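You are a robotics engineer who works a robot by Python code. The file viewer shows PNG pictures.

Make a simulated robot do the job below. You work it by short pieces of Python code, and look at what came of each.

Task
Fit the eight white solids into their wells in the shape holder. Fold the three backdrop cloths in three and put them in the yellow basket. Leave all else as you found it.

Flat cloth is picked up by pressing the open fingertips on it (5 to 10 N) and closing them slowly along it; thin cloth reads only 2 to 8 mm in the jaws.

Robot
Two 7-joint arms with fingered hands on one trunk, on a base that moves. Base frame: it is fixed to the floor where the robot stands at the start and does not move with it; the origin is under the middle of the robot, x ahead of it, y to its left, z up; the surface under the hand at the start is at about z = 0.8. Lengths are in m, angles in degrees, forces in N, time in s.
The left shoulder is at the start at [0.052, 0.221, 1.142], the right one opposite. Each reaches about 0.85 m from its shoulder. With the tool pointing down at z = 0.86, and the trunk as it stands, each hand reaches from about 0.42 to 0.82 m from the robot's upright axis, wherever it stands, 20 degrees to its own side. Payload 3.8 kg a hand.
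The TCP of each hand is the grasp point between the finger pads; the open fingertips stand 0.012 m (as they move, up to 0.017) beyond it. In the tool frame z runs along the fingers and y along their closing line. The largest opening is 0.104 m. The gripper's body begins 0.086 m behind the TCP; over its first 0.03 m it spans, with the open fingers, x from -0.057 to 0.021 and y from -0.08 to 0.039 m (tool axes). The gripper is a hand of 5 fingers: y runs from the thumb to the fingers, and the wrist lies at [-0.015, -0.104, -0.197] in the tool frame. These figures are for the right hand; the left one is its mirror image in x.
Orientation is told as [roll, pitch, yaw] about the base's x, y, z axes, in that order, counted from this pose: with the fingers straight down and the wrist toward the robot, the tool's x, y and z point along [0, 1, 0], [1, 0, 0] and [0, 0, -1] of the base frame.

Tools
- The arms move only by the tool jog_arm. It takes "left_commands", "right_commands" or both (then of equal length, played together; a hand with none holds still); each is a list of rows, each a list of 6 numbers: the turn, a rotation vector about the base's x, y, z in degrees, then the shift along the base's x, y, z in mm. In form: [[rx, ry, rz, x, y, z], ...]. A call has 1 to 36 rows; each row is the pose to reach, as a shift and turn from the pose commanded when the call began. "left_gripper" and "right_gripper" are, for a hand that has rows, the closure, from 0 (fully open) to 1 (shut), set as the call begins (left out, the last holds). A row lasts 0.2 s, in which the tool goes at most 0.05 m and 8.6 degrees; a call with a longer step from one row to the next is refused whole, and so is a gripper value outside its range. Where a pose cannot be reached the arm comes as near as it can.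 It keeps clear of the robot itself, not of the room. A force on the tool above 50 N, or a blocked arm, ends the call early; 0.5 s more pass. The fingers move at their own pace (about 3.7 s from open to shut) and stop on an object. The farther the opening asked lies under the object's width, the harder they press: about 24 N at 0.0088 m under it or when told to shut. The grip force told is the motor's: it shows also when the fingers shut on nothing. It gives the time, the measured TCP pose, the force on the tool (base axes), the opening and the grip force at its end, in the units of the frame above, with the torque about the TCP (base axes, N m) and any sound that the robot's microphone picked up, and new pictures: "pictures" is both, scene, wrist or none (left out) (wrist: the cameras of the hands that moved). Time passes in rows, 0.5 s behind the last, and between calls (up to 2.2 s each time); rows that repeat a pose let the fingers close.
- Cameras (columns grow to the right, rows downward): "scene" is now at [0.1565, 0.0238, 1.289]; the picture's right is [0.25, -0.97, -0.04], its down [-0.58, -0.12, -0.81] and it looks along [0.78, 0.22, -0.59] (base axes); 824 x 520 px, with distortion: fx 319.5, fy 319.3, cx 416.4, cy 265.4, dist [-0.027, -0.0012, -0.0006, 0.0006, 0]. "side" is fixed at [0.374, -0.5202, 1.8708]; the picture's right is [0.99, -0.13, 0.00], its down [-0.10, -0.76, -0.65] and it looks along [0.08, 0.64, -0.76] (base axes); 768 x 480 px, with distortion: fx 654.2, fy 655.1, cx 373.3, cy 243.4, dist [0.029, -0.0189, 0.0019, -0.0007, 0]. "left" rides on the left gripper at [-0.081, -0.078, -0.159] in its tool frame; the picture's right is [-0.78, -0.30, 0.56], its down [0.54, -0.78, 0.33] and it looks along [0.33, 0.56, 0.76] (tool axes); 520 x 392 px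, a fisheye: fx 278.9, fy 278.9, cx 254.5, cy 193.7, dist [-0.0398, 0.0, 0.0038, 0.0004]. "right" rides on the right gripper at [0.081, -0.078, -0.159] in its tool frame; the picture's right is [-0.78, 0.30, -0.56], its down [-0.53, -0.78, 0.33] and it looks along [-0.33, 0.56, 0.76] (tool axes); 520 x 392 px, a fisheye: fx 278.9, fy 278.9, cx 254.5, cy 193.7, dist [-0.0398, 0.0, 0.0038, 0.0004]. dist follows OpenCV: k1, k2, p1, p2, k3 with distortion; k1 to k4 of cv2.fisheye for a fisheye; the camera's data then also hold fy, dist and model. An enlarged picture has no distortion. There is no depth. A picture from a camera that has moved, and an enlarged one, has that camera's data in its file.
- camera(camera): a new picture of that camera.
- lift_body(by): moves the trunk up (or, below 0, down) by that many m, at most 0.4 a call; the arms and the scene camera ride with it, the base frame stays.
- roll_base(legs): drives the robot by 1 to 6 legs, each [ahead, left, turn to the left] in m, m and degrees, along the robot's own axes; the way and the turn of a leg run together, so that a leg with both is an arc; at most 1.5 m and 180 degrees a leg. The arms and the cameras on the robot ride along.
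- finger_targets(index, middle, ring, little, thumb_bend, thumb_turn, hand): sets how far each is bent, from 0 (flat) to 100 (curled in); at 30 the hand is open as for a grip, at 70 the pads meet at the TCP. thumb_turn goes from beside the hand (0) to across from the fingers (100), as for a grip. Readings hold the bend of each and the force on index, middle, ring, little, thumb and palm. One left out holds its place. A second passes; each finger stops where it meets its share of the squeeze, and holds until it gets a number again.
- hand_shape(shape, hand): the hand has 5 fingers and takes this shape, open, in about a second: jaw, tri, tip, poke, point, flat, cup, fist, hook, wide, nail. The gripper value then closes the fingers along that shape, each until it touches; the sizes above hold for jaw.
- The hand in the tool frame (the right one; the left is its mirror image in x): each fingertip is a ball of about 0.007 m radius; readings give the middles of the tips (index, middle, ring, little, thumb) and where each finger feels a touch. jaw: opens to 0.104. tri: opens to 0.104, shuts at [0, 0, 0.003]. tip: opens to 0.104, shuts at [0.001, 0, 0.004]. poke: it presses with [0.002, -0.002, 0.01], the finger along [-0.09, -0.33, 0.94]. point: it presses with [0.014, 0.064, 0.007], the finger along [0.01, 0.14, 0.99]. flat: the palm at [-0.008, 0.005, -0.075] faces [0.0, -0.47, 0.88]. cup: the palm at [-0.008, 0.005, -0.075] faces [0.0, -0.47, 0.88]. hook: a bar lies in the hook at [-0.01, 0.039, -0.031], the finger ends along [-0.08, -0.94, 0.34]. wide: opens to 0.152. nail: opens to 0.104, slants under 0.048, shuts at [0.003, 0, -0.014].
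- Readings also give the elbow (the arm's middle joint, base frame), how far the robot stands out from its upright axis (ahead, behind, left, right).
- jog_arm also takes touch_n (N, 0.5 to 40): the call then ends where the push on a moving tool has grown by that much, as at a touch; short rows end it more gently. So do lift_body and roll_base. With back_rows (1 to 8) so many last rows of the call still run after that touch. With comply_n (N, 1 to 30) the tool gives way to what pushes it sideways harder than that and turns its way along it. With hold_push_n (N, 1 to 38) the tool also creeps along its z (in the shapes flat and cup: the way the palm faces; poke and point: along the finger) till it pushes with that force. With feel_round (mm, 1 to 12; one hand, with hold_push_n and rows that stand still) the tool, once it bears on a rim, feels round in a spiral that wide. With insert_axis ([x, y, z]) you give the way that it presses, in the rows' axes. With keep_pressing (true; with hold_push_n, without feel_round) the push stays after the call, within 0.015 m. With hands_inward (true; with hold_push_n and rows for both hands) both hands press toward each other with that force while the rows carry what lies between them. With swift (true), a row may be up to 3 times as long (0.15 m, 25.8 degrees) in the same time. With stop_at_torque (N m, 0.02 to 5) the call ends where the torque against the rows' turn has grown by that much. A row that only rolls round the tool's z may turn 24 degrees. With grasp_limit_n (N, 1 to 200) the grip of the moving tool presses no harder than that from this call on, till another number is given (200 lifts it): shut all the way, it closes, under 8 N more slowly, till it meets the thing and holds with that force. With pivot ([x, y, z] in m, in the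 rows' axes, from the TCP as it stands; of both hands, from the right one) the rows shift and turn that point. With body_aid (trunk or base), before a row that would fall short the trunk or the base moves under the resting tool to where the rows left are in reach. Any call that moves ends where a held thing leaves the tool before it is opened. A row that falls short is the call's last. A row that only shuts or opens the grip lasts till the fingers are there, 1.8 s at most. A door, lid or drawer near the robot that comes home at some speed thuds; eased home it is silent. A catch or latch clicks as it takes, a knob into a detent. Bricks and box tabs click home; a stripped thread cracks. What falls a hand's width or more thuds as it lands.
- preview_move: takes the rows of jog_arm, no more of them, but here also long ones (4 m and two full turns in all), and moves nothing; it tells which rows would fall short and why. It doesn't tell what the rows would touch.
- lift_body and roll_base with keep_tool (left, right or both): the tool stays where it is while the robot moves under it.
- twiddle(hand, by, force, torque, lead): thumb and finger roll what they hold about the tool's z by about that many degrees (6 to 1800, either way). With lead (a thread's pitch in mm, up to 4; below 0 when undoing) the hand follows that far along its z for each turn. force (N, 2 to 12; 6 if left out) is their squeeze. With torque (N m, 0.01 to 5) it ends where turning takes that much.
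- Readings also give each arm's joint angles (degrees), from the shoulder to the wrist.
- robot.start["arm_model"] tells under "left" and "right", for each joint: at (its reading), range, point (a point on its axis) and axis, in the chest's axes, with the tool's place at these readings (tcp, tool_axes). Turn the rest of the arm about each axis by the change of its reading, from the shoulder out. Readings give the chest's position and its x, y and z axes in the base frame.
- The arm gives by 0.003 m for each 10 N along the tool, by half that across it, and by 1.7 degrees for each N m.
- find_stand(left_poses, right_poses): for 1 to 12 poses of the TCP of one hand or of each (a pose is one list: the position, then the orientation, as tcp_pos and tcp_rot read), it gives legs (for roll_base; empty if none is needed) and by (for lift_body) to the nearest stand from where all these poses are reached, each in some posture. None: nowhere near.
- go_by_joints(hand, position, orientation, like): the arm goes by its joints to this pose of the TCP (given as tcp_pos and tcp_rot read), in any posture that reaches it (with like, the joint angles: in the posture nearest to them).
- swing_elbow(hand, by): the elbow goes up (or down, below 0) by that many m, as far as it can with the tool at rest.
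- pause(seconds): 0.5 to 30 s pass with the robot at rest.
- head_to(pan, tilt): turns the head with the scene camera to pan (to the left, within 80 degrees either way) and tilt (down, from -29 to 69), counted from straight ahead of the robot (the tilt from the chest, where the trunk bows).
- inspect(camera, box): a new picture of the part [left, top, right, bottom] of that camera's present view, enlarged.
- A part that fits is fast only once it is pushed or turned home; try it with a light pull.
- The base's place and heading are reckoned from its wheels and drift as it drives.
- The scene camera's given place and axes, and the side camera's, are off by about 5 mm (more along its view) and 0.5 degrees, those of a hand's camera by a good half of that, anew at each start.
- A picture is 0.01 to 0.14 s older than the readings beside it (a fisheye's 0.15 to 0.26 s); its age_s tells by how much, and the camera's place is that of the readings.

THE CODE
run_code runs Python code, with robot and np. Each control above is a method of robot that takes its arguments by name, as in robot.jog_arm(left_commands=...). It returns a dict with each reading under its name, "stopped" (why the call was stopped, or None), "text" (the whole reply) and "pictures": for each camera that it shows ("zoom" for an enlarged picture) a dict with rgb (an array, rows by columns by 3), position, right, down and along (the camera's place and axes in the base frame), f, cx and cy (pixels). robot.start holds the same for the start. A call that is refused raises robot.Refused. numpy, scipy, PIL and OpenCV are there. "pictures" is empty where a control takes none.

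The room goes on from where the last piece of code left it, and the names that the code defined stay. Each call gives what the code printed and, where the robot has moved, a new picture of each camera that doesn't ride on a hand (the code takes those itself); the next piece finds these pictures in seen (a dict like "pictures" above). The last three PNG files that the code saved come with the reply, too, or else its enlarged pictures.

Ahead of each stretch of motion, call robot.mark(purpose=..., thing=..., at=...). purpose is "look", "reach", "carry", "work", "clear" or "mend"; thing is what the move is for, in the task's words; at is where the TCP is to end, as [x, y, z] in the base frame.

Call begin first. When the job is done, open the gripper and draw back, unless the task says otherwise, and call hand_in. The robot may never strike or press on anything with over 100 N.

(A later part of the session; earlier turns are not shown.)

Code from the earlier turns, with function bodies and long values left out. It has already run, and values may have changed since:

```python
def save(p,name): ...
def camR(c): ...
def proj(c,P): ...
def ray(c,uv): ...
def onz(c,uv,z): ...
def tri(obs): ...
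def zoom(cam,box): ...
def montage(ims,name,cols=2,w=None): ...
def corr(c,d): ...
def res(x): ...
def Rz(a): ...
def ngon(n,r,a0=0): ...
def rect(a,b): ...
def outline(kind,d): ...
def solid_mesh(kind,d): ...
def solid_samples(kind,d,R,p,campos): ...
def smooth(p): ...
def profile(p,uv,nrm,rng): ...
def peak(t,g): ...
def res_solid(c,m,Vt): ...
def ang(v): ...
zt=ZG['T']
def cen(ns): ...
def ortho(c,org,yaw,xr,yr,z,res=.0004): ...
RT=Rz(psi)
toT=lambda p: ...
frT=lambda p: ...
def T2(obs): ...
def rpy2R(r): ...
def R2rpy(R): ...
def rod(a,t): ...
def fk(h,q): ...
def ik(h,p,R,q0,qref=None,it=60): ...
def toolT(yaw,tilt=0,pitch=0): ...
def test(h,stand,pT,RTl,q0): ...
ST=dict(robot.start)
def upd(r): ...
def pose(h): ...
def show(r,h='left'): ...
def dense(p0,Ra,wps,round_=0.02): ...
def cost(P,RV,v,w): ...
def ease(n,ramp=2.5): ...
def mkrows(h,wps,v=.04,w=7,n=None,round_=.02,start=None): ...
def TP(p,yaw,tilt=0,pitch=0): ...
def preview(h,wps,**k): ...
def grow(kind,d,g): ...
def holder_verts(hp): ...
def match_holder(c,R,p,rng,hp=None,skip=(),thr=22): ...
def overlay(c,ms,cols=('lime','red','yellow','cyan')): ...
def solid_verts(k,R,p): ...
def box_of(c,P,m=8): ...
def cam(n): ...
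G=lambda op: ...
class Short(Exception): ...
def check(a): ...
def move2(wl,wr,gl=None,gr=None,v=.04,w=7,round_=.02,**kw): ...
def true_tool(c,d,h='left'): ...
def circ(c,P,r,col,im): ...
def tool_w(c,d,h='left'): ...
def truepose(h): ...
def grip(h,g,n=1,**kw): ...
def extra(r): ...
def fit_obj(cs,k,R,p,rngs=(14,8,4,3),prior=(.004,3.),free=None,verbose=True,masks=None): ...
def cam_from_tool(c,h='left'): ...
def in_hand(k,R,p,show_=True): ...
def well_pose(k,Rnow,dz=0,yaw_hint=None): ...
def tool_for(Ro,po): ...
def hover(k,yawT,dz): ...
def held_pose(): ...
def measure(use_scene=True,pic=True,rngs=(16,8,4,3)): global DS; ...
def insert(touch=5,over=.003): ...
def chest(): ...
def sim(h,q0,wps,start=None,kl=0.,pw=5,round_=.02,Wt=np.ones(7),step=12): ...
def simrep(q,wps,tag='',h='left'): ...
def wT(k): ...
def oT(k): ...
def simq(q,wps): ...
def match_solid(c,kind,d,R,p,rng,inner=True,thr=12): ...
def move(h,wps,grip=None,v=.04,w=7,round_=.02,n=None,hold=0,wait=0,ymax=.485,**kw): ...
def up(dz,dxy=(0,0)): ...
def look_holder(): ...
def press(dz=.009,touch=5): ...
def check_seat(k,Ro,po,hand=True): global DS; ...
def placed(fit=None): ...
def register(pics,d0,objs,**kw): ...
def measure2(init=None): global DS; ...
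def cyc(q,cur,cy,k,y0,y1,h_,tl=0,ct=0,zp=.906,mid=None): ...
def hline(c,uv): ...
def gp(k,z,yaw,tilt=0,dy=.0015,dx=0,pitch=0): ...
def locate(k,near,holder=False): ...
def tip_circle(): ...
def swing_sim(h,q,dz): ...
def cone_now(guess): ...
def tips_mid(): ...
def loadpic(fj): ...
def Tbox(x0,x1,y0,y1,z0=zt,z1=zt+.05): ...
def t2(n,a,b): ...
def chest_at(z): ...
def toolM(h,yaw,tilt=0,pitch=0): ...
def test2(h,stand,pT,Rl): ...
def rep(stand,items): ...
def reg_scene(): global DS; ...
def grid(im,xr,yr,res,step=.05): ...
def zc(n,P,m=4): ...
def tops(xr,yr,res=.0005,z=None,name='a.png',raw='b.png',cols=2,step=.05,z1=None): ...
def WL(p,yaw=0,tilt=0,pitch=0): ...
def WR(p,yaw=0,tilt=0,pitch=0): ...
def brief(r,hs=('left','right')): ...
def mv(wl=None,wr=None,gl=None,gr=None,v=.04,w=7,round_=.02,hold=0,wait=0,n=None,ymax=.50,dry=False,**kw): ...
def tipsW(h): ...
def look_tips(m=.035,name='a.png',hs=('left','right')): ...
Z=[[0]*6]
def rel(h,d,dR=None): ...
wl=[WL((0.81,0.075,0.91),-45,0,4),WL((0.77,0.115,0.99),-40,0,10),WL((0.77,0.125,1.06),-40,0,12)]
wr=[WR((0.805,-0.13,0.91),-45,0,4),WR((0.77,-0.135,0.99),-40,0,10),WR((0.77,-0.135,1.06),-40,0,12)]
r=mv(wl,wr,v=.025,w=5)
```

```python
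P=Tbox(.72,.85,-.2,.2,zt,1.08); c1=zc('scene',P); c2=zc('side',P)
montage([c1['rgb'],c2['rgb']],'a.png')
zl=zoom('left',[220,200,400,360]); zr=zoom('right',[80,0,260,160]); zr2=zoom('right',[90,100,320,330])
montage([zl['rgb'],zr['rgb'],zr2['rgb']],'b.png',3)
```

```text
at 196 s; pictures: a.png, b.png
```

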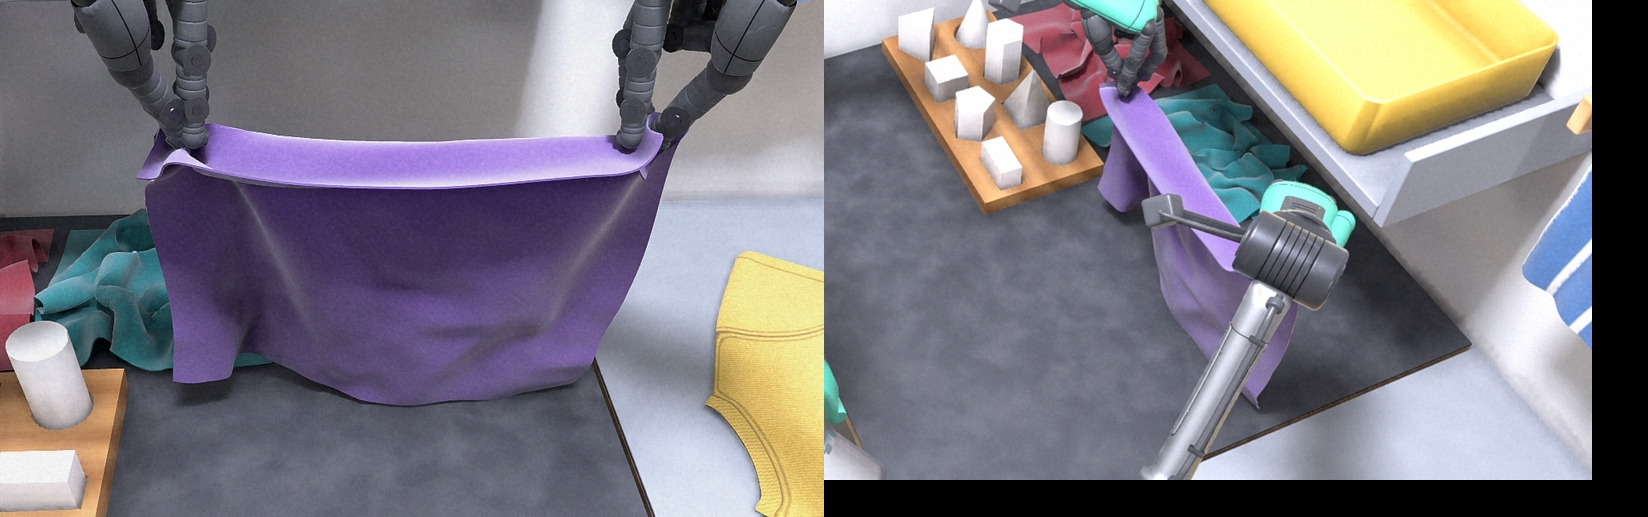

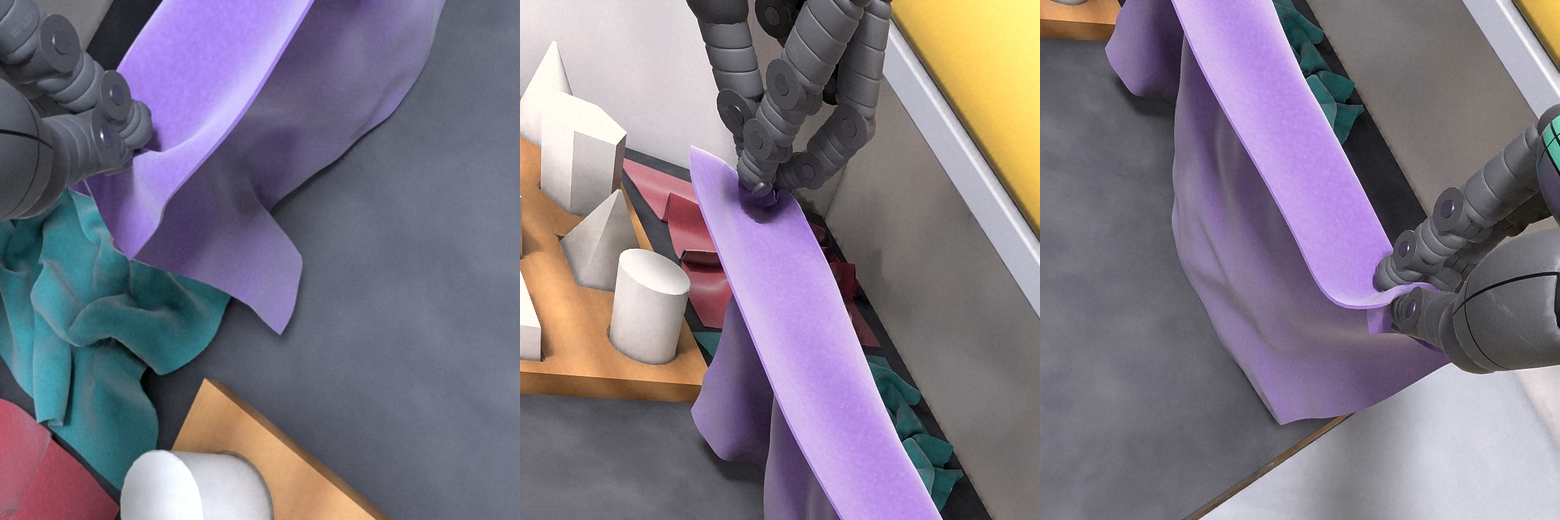

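```python
for nm,a,b in [('BL',(173,381),(275,188)),('BL2',(232,378),(292,211)),('BR',(581,380),(435,408)),('TL',(137,178),(277,87))]:
    o=tri([(c1,a),(c2,b)]); print(nm,toT(o[0]) if isinstance(o,tuple) else toT(o),o[1] if isinstance(o,tuple) else '')
for uv in [(300,378),(350,398),(400,405),(480,398),(540,388),(581,380)]: print(uv,toT(onz(c1,uv,zt)))
```

```text
BL [0.7976 0.167  0.8408] [np.float64(0.6), np.float64(0.6)]
BL2 [0.794  0.1212 0.8465] [np.float64(0.2), np.float64(0.2)]
BR [ 0.8131 -0.163   0.8136] [np.float64(0.3), np.float64(0.3)]
TL [0.7642 0.1529 1.0332] [np.float64(1.2), np.float64(1.2)]
(300, 378) [[0.838  0.0703 0.8015]]
(350, 398) [[0.8123 0.029  0.8015]]
(400, 405) [[ 0.8023 -0.0118  0.8015]]
(480, 398) [[ 0.8074 -0.0791  0.8015]]
(540, 388) [[ 0.8169 -0.1316  0.8015]]
(581, 380) [[ 0.8249 -0.1686  0.8015]]
at 196 s; pictures: none, as the robot has not moved
```

```python
def prev(wl=None,wr=None,v=.05,w=8.5,round_=.01):
    W={h:w_ for h,w_ in (('left',wl),('right',wr)) if w_}
    n=min(36,max(len(mkrows(h,w_,v,w,None,round_,start=truepose(h))) for h,w_ in W.items()))
    t=robot.preview_move(**{h+'_commands':mkrows(h,w_,v,w,n,round_,start=truepose(h)) for h,w_ in W.items()})['text']
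    return t
for x in (0.62,0.58,0.55):
  for yaw,pit in ((-40,12),(-40,30),(-65,20),(-20,20)):
    wl=[WL((x,0.13,1.08),yaw,0,pit)]; wr=[WR((x,-0.13,1.08),yaw,0,pit)]
    t=prev(wl,wr); print(x,yaw,pit,t[:330].replace('\n',' | ')); simrep(ST['left_joint angles'],wl,'')
```

```text
0.62 -40 12 every row is in reach | left fingertips at the last pose, as now bent (base frame): [[0.558, 0.286, 1.078], [0.572, 0.3, 1.078], [0.556, 0.324, 1.145], [0.558, 0.336, 1.148], [0.561, 0.295, 1.077]] | right fingertips at the last pose, as now bent (base frame): [[0.624, 0.053, 1.077], [0.641, 0.045, 1.077], [0.642, 0.017, 1.144], [0.
           q [ 72.  50. -40. 134.  70. -81.  32.] elbow end [0.44 0.5  1.07] max y 0.50 min z 1.05 q4 105..134 q6 min -81 q2 min 35
0.62 -40 30 left hand would fall short: row 6 (row 6: joint 4 at its end (1 is at the shoulder); short by 0.004 m and 0.0 degrees; the last pose is in reach with the trunk moved by 0.05 m; with body_aid the robot looks for a place from which the rows are in reach) | left fingertips at the last pose, as now bent (base frame): [[0.559, 0.286, 1
           q [ 53.  61. -30. 145.  57. -59.  34.] elbow end [0.37 0.53 1.05] max y 0.53 min z 1.04 q4 105..145 q6 min -76 q2 min 35
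0.62 -65 20 every row is in reach | left fingertips at the last pose, as now bent (base frame): [[0.556, 0.289, 1.078], [0.574, 0.295, 1.078], [0.564, 0.331, 1.142], [0.571, 0.341, 1.145], [0.562, 0.295, 1.076]] | right fingertips at the last pose, as now bent (base frame): [[0.622, 0.05, 1.077], [0.641, 0.05, 1.078], [0.652, 0.016, 1.141], [0.
           q [ 60.  54. -30. 127.  91. -67.  -3.] elbow end [0.41 0.51 1.05] max y 0.51 min z 1.05 q4 104..127 q6 min -76 q2 min 35
0.62 -20 20 right hand would fall short: row 6 (row 6: joint 4 at its end (1 is at the shoulder); short by 0.008 m and 1.0 degrees; the last pose is in reach with the trunk moved by -0.05 m; with body_aid the robot looks for a place from which the rows are in reach) | left fingertips at the last pose, as now bent (base frame): [[0.562, 0.285,
           q [ 73.  48. -46. 143.  48. -91.  57.] elbow end [0.45 0.49 1.07] max y 0.49 min z 1.05 q4 105..143 q6 min -91 q2 min 35
0.58 -40 12 every row is in reach | left fingertips at the last pose, as now bent (base frame): [[0.52, 0.275, 1.078], [0.534, 0.289, 1.078], [0.518, 0.313, 1.145], [0.52, 0.325, 1.148], [0.523, 0.284, 1.077]] | right fingertips at the last pose, as now bent (base frame): [[0.586, 0.042, 1.077], [0.603, 0.034, 1.077], [0.604, 0.006, 1.144], [0.
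           q [ 73.  54. -39. 141.  73. -82.  38.] elbow end [0.42 0.51 1.08] max y 0.51 min z 1.05 q4 105..141 q6 min -82 q2 min 35
0.58 -40 30 left hand would fall short: row 5, 6, 7 (row 5: joint 4 at its end (1 is at the shoulder); short by 0.004 m and 0.0 degrees; the last pose is in reach with the trunk moved by -0.15 m; with body_aid the robot looks for a place from which the rows are in reach) | right hand would fall short: row 6, 7 (row 6: joint 4 at its end (1 is
           q [ 51.  68. -26. 153.  58. -58.  41.] elbow end [0.35 0.55 1.07] max y 0.55 min z 1.04 q4 105..153 q6 min -76 q2 min 35
0.58 -65 20 every row is in reach | left fingertips at the last pose, as now bent (base frame): [[0.517, 0.278, 1.078], [0.536, 0.284, 1.078], [0.525, 0.32, 1.142], [0.532, 0.33, 1.145], [0.524, 0.284, 1.076]] | right fingertips at the last pose, as now bent (base frame): [[0.583, 0.039, 1.077], [0.603, 0.039, 1.078], [0.614, 0.005, 1.141], [0.
           q [ 57.  59. -27. 136.  93. -65.   1.] elbow end [0.38 0.53 1.05] max y 0.53 min z 1.05 q4 104..136 q6 min -76 q2 min 35
0.58 -20 20 left hand would fall short: row 6, 7 (row 6: joint 4 at its end (1 is at the shoulder); short by 0.023 m and 3.0 degrees; the last pose is in reach with the trunk moved by -0.1 m; with body_aid the robot looks for a place from which the rows are in reach) | right hand would fall short: row 5, 6, 7 (row 5: joint 4 at its end (1 is 
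           q [ 76.  50. -46. 150.  51. -95.  62.] elbow end [0.44 0.49 1.08] max y 0.49 min z 1.05 q4 105..150 q6 min -95 q2 min 35
0.55 -40 12 left hand would fall short: row 6, 7 (row 6: joint 4 at its end (1 is at the shoulder); short by 0.007 m and 0.0 degrees; the last pose is in reach with the trunk moved by -0.05 m; with body_aid the robot looks for a place from which the rows are in reach) | right hand would fall short: row 7 (row 7: joint 4 at its end (1 is at th
           q [ 74.  57. -38. 147.  75. -82.  42.] elbow end [0.42 0.52 1.09] max y 0.52 min z 1.05 q4 105..147 q6 min -82 q2 min 35
0.55 -40 30 left hand would fall short: row 5, 6, 7 (row 5: joint 4 at its end (1 is at the shoulder); short by 0.025 m and 2.0 degrees; the last pose is in reach with the trunk moved by -0.15 m; with body_aid the robot looks for a place from which the rows are in reach) | right hand would fall short: row 5, 6, 7 (row 5: joint 4 at its end (1
           q [ 49.  73. -23. 158.  59. -57.  46.] elbow end [0.33 0.56 1.09] max y 0.56 min z 1.04 q4 105..158 q6 min -76 q2 min 35
0.55 -65 20 every row is in reach | left fingertips at the last pose, as now bent (base frame): [[0.488, 0.269, 1.078], [0.507, 0.276, 1.078], [0.497, 0.311, 1.142], [0.503, 0.322, 1.145], [0.495, 0.276, 1.076]] | right fingertips at the last pose, as now bent (base frame): [[0.555, 0.031, 1.077], [0.574, 0.031, 1.078], [0.585, -0.003, 1.141], 
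           q [ 55.  64. -24. 142.  95. -63.   4.] elbow end [0.37 0.54 1.06] max y 0.54 min z 1.05 q4 104..142 q6 min -76 q2 min 35
0.55 -20 20 left hand would fall short: row 5, 6, 7 (row 5: joint 4 at its end (1 is at the shoulder); short by 0.019 m and 2.0 degrees; the last pose is in reach with the trunk moved by -0.15 m; with body_aid the robot looks for a place from which the rows are in reach) | right hand would fall short: row 5, 6, 7 (row 5: joint 4 at its end (1
           q [ 79.  51. -46. 155.  54. -97.  67.] elbow end [0.44 0.5  1.09] max y 0.50 min z 1.05 q4 105..155 q6 min -97 q2 min 35
at 196 s; pictures: scene, side
```

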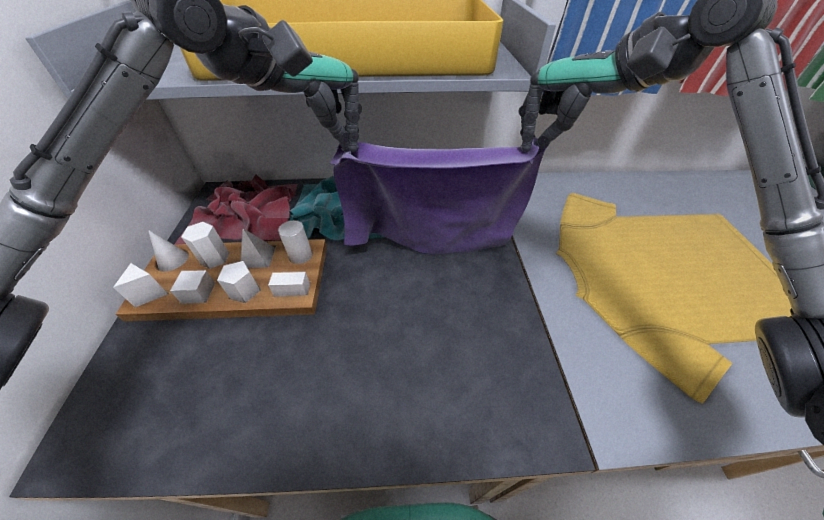

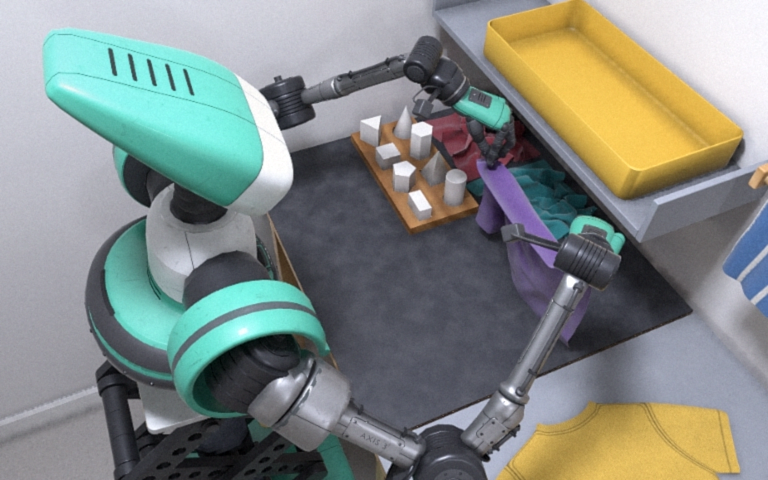

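```python
robot.mark(purpose='carry',thing='purple backdrop cloth',at=frT([0.56,0.125,1.08]).tolist())
r=mv([WL((0.74,0.125,1.082),-40,0,10),WL((0.65,0.125,1.082),-40,0,5)],[WR((0.74,-0.135,1.082),-40,0,10),WR((0.65,-0.135,1.082),-40,0,5)],v=.025)
r=upd(robot.roll_base(legs=[[-0.09,0,0]])); brief(r); print(toT(ST['robot x, y, heading'][:2]+[0]),ST['robot x, y, heading'])
P=Tbox(.52,.66,-.2,.2,zt,1.1); c1=zc('scene',P); c2=zc('side',P)
montage([c1['rgb'],c2['rgb']],'a.png'); montage([cam('left')['rgb'],cam('right')['rgb']],'b.png')
```

```text
t 197.7 stop None
  l T [0.6501 0.1251 1.0824] rpy [ -0.  -6. -40.] F [-0.2 -0.4 -0.2] op 0.0 grip 23.8 ff [0.0, 0.0, 0.0, 0.0, 0.0, 0.0] q [ 75  40 -40 123  69 -91  27] elb [0.47 0.46 1.07]
  r T [ 0.6497 -0.1348  1.0816] rpy [ 0. -5. 40.] F [-0.1  0.   0.3] op 0.0 grip 23.9 ff [0.0, 0.0, 0.0, 0.0, 0.1, 0.0] q [ 53  48  -9 123  77 -98   7] elb [ 0.41 -0.37  1.02]
t 199.7 stop None
  l T [0.5631 0.1259 1.0811] rpy [ -0.  -6. -40.] F [-0.2 -0.2 -0.1] op 0.0 grip 24.1 ff [0.0, 0.0, 0.1, 0.0, 0.0, 0.1] q [ 75  40 -40 123  69 -91  27] elb [0.38 0.46 1.07]
  r T [ 0.5635 -0.1338  1.0812] rpy [ 0. -5. 40.] F [-0.3 -0.1  0.2] op 0.0 grip 24.0 ff [0.0, 0.0, 0.0, 0.1, 0.0, 0.1] q [ 53  48  -9 123  77 -98   7] elb [ 0.32 -0.37  1.02]
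[0.1093 0.0625 0.    ] [0.0878, 0.0902, 16.4]
at 203 s; pictures: scene, side, a.png, b.png
```

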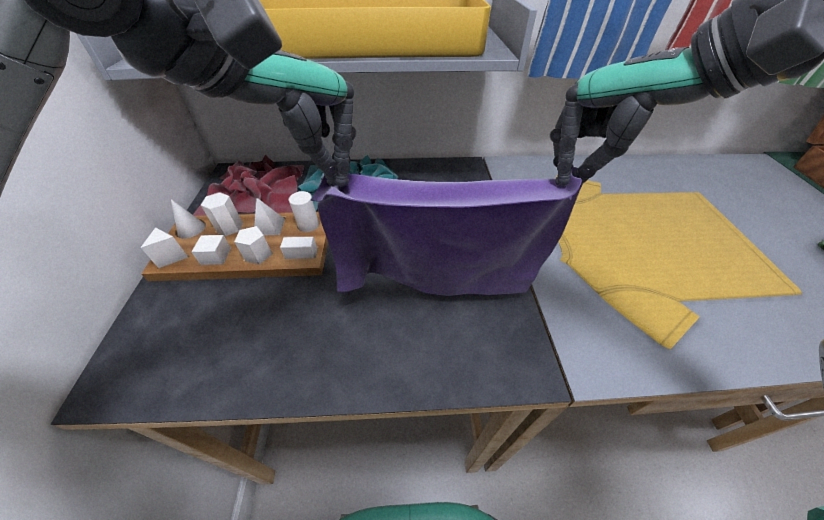

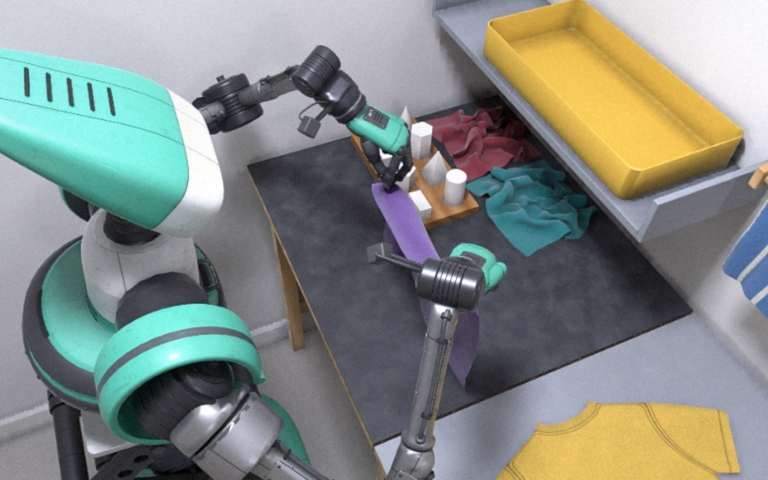

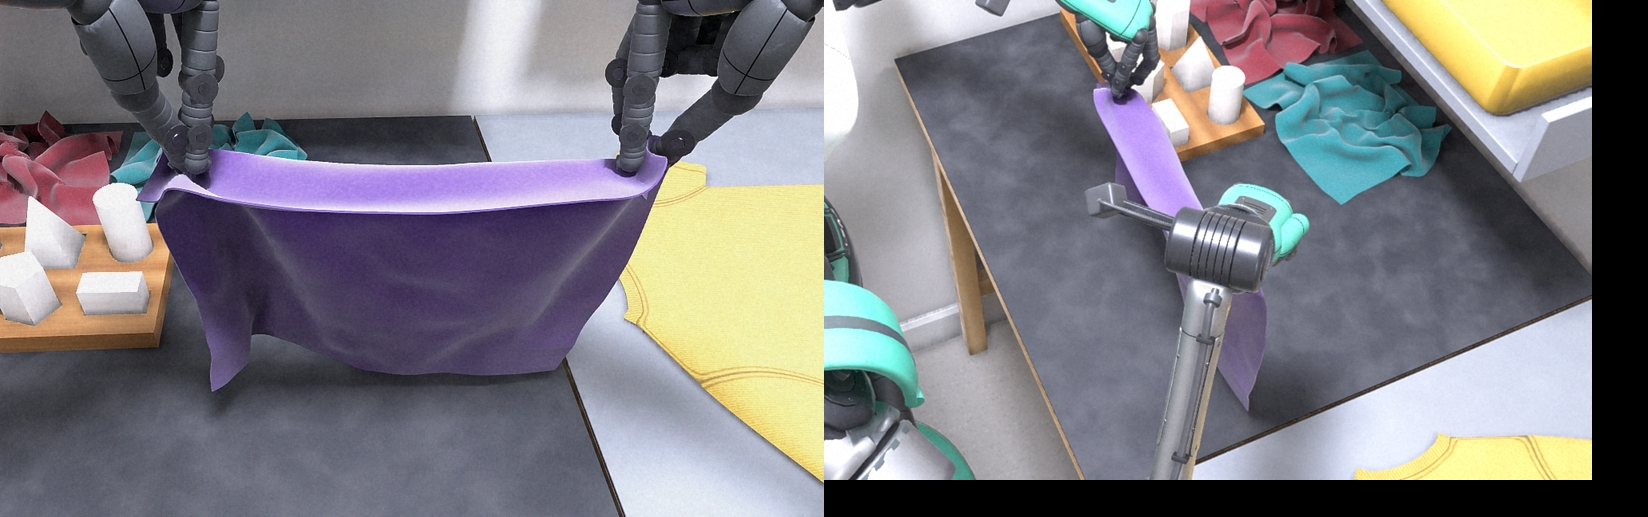

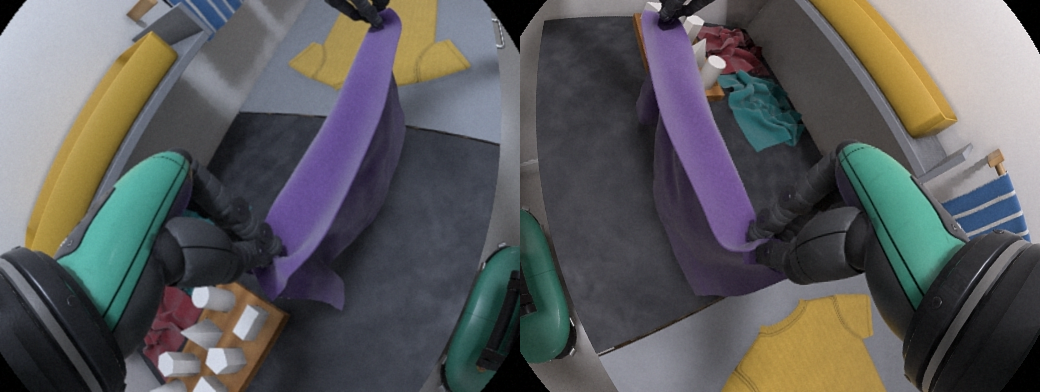

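```python
robot.mark(purpose='work',thing='purple backdrop cloth (lay flat)',at=frT([0.805,0.125,0.855]).tolist())
path=[((0.572,1.045),5),((0.72,0.915),10),((0.805,0.855),14)]
wl=[WL((x,0.125,z),-40,0,p) for (x,z),p in path]; wr=[WR((x,-0.135,z),-40,0,p) for (x,z),p in path]
r=mv(wl,wr,v=.022,w=5,round_=.015)
reg_scene()
cs=tops((0.52,0.87),(-0.21,0.21),.0005,z1=zt+.07)
```

```text
t 208.4 stop None
  l T [0.8036 0.1243 0.8556] rpy [  0. -14. -40.] F [-0.8 -0.3  0.7] op 0.0 grip 23.9 ff [0.0, 0.0, 0.0, 0.1, 0.0, 0.0] q [ 64  21 -49  65  61 -47 -15] elb [0.4  0.37 1.  ]
  r T [ 0.8036 -0.1345  0.8558] rpy [ -0. -14.  40.] F [-0.3 -0.1  0.6] op 0.0 grip 24.1 ff [0.0, 0.0, 0.0, 0.1, 0.1, 0.0] q [ 55  26 -23  64  63 -60 -37] elb [ 0.37 -0.27  0.97]
reg [ 2.1 -5.4  4.3] [ 0.27 -0.47  0.98] n 363 med 0.35 inl 0.92
at 209 s; pictures: scene, side, a.png, b.png
```

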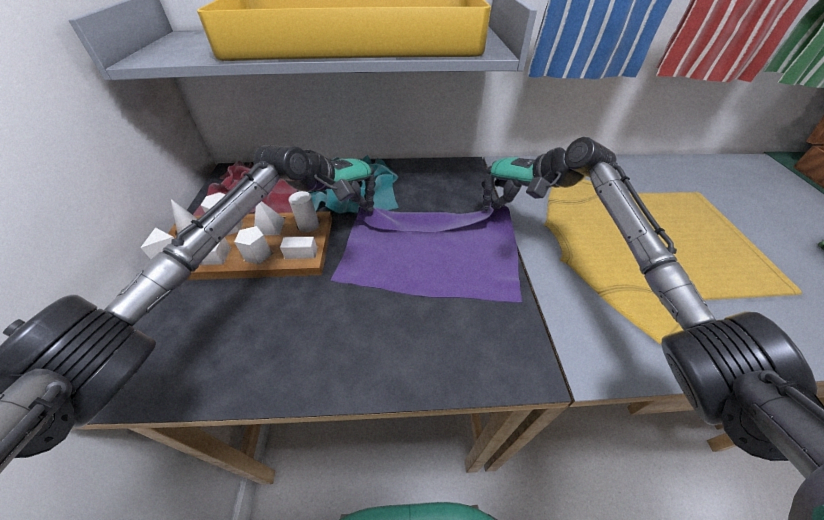

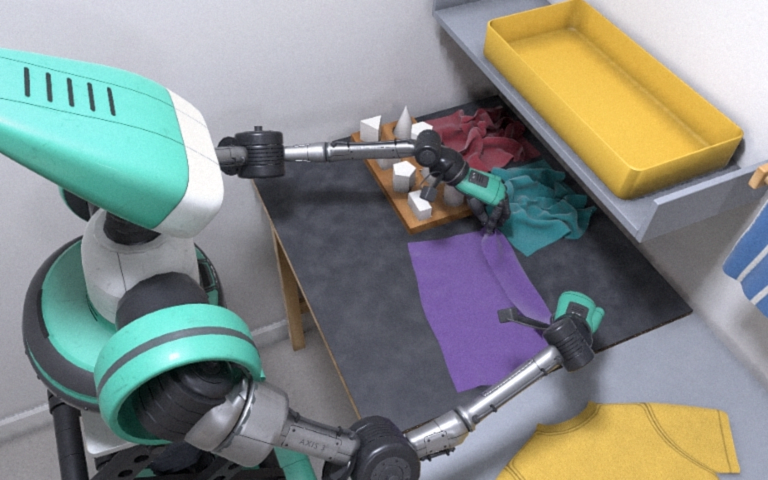

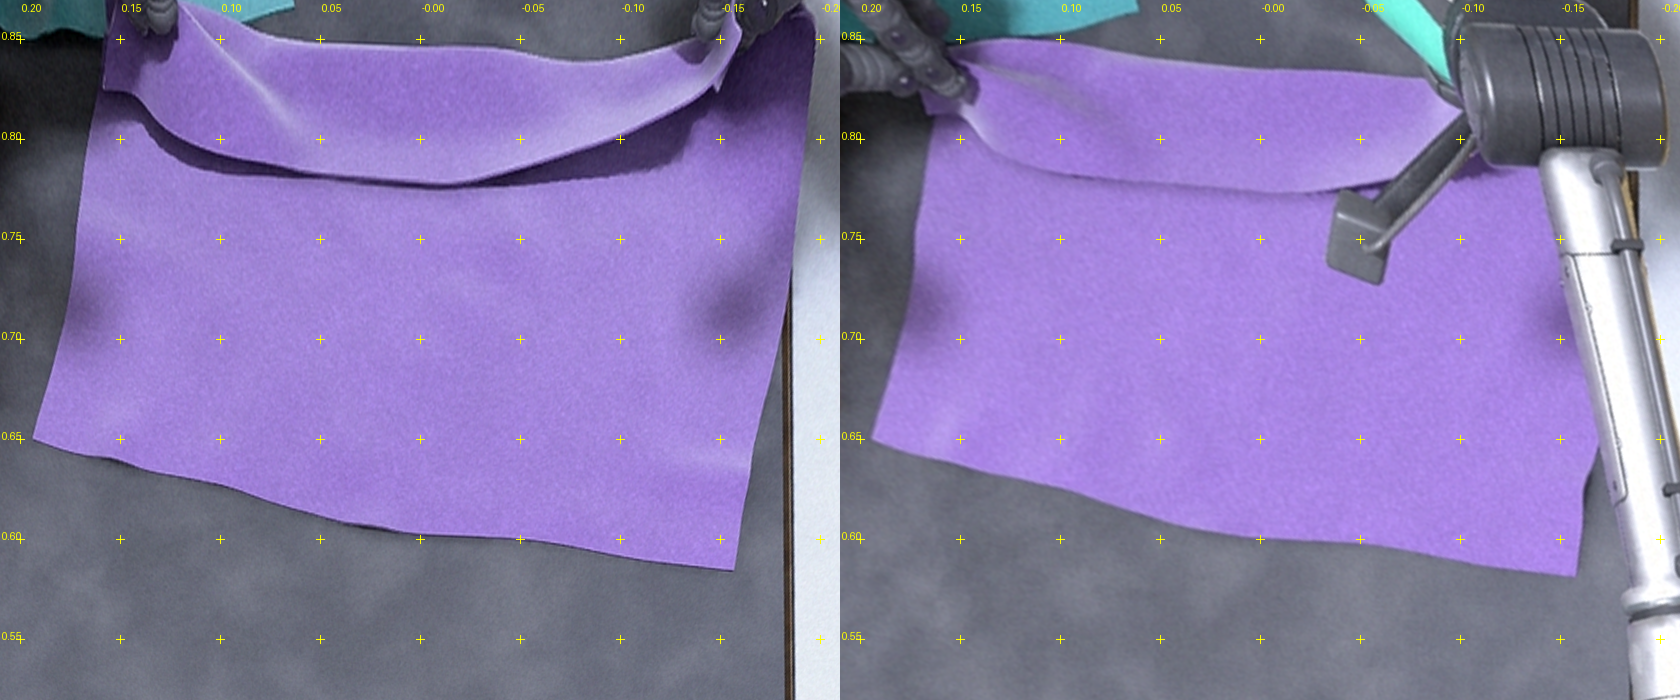

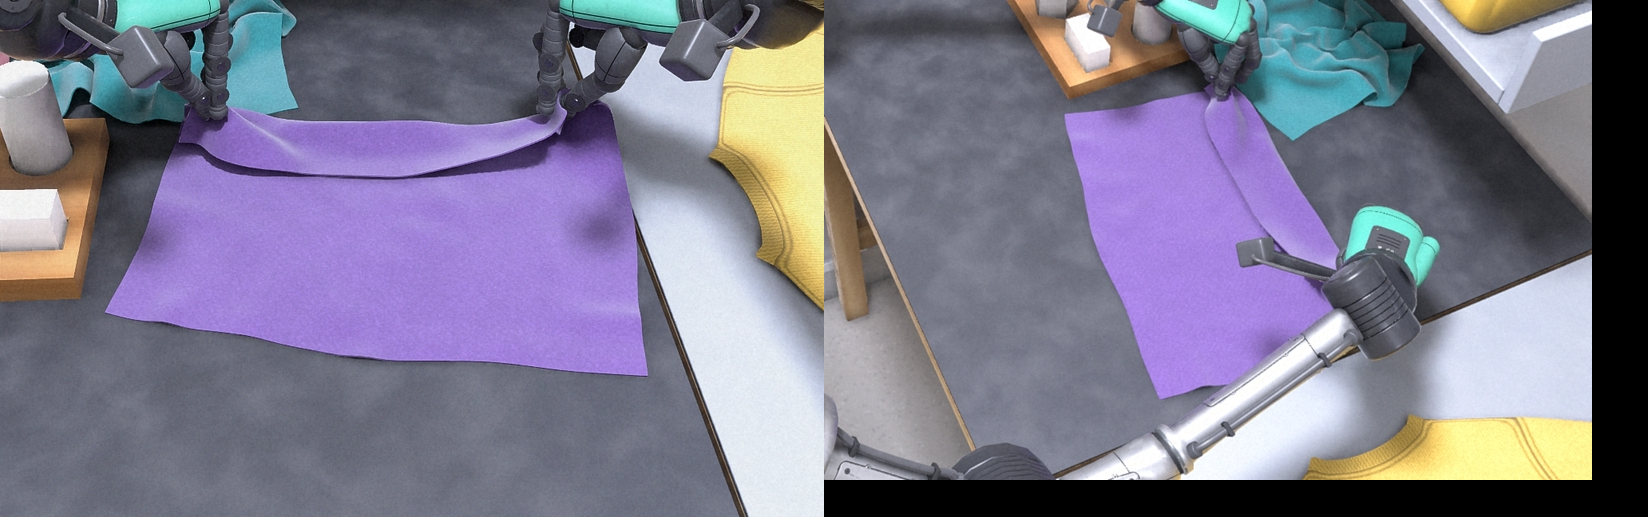

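```python
robot.mark(purpose='work',thing='purple backdrop cloth (fold far third)',at=frT([0.778,0.114,0.823]).tolist())
wl=[WL((0.797,0.122,0.868),-44,0,12),WL((0.783,0.116,0.852),-49,0,8),WL((0.778,0.114,0.824),-52,0,5)]
wr=[WR((0.780,-0.139,0.876),-39,0,12),WR((0.740,-0.142,0.858),-37,0,8),WR((0.730,-0.143,0.823),-36,0,5)]
r=mv(wl,wr,v=.014,w=4,round_=.008)
cs=tops((0.55,0.90),(-0.22,0.21),.0005,z1=zt+.05)
```

```text
t 211.8 stop None
  l T [0.7782 0.1146 0.8243] rpy [ -0.  -5. -52.] F [-0.5  0.   0.4] op 0.0 grip 23.7 ff [0.0, 0.0, 0.0, 0.1, 0.0, 0.0] q [ 67  16 -50  56  70 -57 -32] elb [0.41 0.35 1.01]
  r T [ 0.7302 -0.1434  0.8226] rpy [-0. -5. 36.] F [-0.1 -0.4  0.5] op 0.0 grip 23.7 ff [0.0, 0.0, 0.0, 0.1, 0.0, 0.0] q [ 43  33 -24  84  55 -64 -20] elb [ 0.33 -0.31  0.95]
at 212 s; pictures: scene, side, a.png, b.png
```

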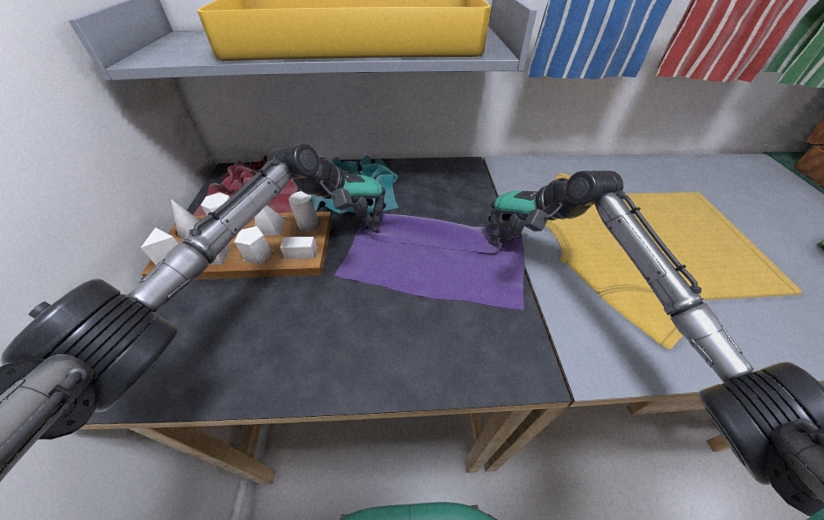

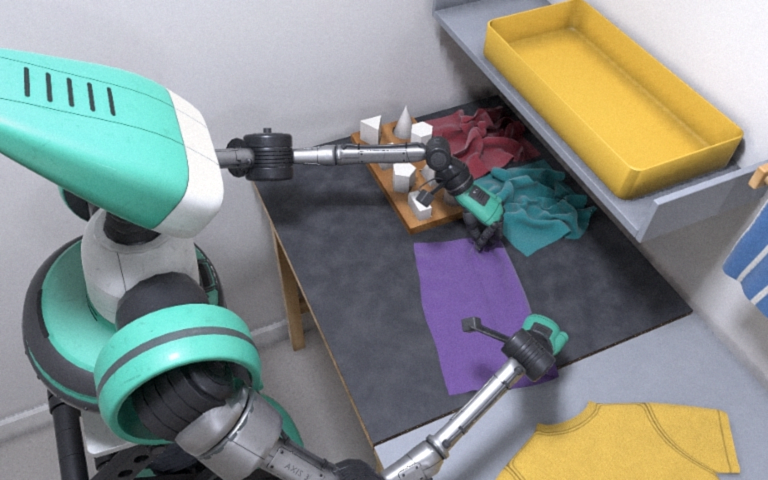

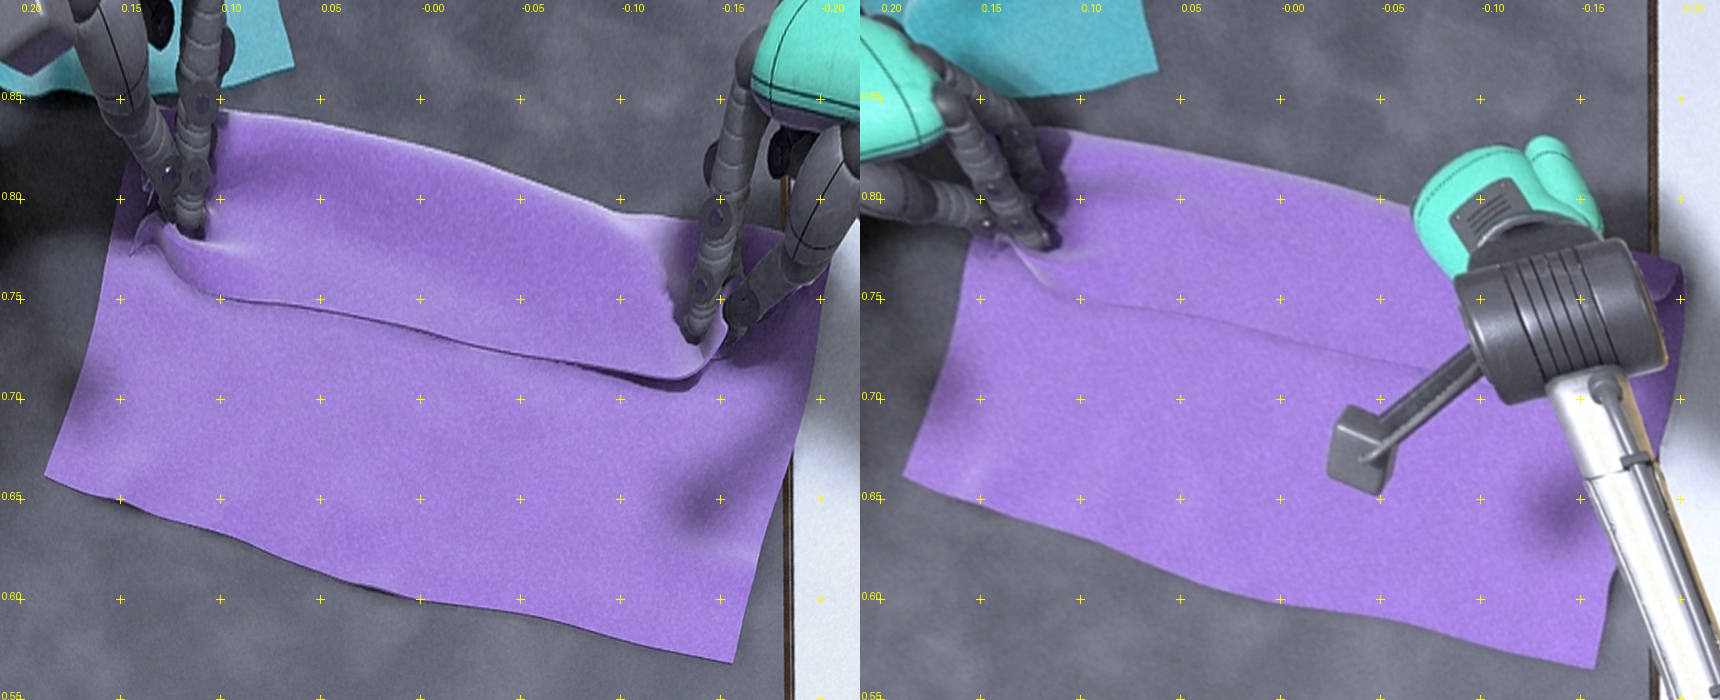

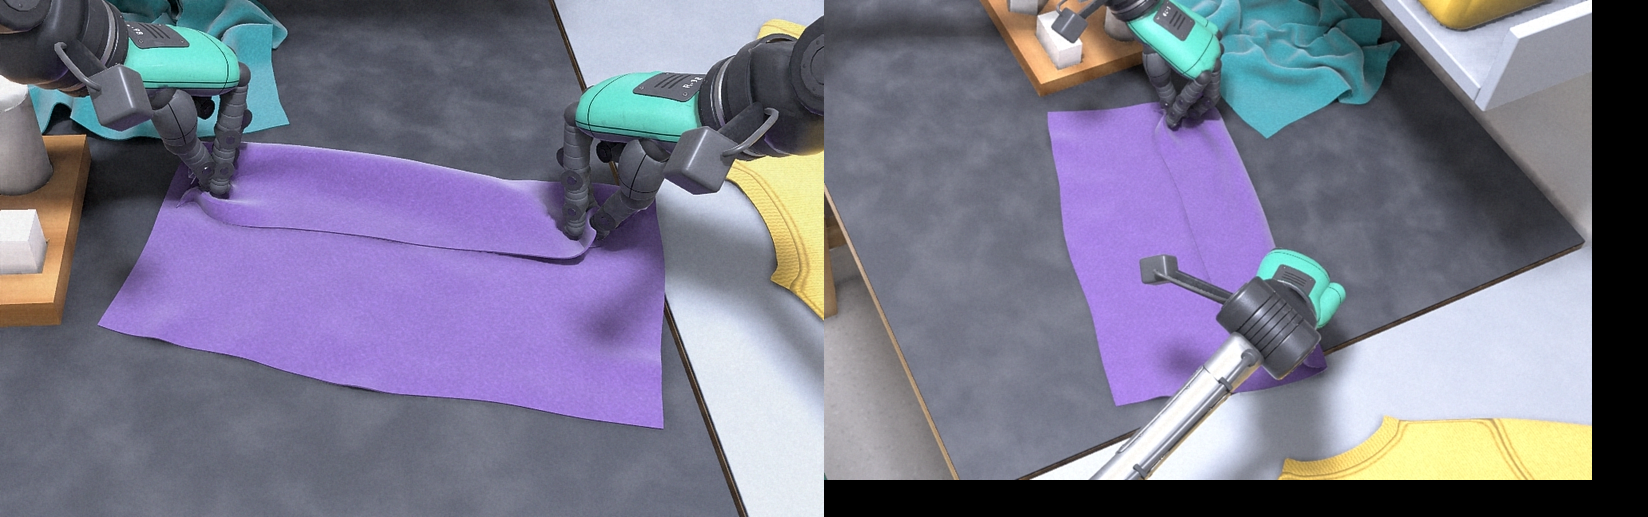

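```python
ax=np.array([.966,-.26,0])
pl=toT(truepose('left')[0]); pr=toT(truepose('right')[0]); U=np.array([0,0,1.])
wl=[WL(pl+.03*U-.002*ax,-54,0,5),WL(pl+.02*U-.012*ax,-56,0,5),WL(pl-.012*ax,-56,0,5)]
wr=[WR(pr+.04*U-.002*ax,-35,0,5),WR(pr+.028*U-.02*ax,-33,0,5),WR(pr-.024*ax,-33,0,5)]
r=mv(wl,wr,v=.014,w=4,round_=.005)
cs=tops((0.52,0.87),(-0.22,0.21),.0005,z1=zt+.05)
```

```text
t 214.0 stop None
  l T [0.7665 0.1174 0.8241] rpy [ -0.  -5. -56.] F [-0.5  0.   0.2] op 0.0 grip 24.4 ff [0.2, 0.0, 0.0, 0.0, 0.0, 0.0] q [ 67  18 -52  58  73 -58 -34] elb [0.41 0.36 1.01]
  r T [ 0.7071 -0.1369  0.8222] rpy [-0. -5. 33.] F [-0.3 -0.3  0.5] op 0.0 grip 24.2 ff [0.1, 0.0, 0.1, 0.0, 0.0, 0.0] q [ 38  35 -24  92  51 -65 -12] elb [ 0.31 -0.32  0.94]
at 214 s; pictures: scene, side, a.png, b.png
```

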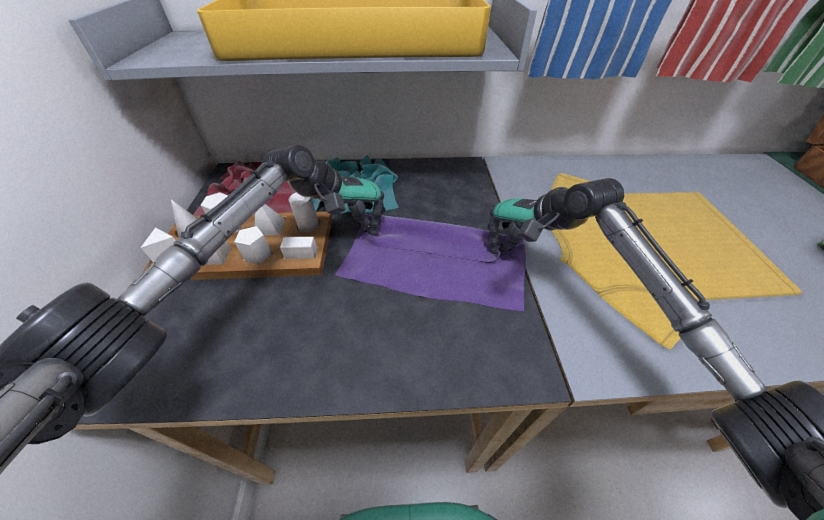

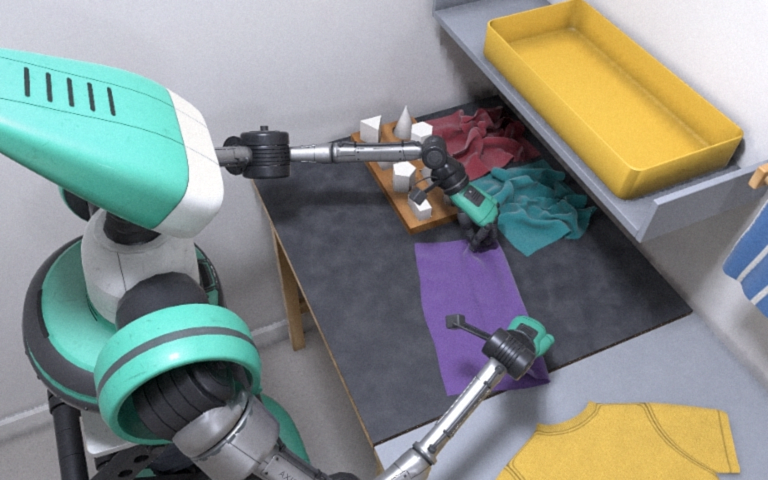

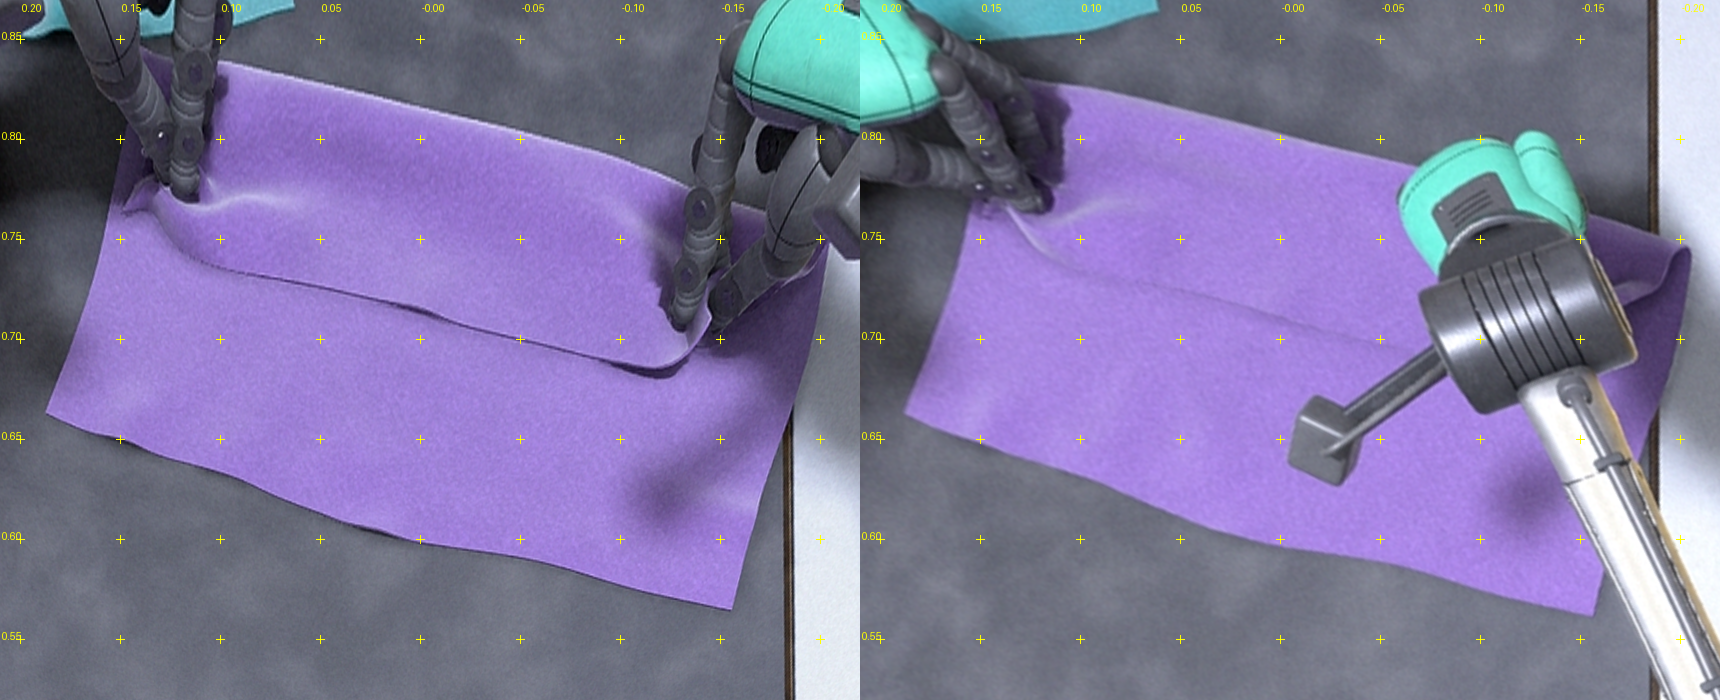

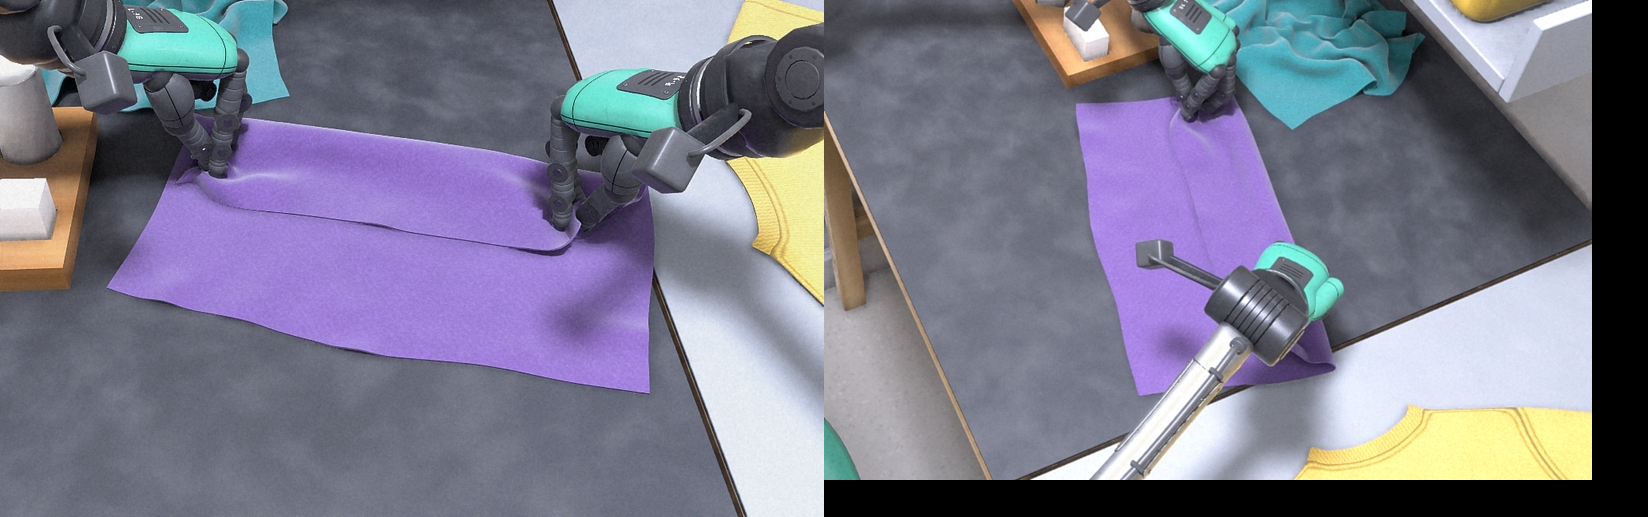

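```python
robot.mark(purpose='clear',thing='purple backdrop cloth',at=frT([0.74,0.13,0.87]).tolist())
r=mv([rel('left',[0,0,.03]),rel('left',[-.025,.01,.05])],[rel('right',[0,0,.03]),rel('right',[-.025,0,.05])],gl=G(.04),gr=G(.04),wait=6,v=.02,round_=.008)
cs=tops((0.52,0.87),(-0.22,0.21),.0005,z1=zt+.07)
```

```text
t 217.7 stop None
  l T [0.7417 0.1276 0.874 ] rpy [ -0.  -5. -56.] F [-0.5 -0.1  0.3] op 0.0407 grip 0.0 ff [0.1, 0.0, 0.0, 0.1, 0.0, 0.0] q [ 67  25 -50  72  72 -63 -26] elb [0.4  0.39 1.01]
  r T [ 0.6821 -0.1372  0.8723] rpy [-0. -5. 33.] F [-0.2 -0.1  0.3] op 0.0403 grip 0.1 ff [0.1, 0.0, 0.0, 0.0, 0.0, 0.0] q [ 38  39 -21 102  53 -72  -6] elb [ 0.3  -0.33  0.95]
at 218 s; pictures: scene, side, a.png, b.png
```

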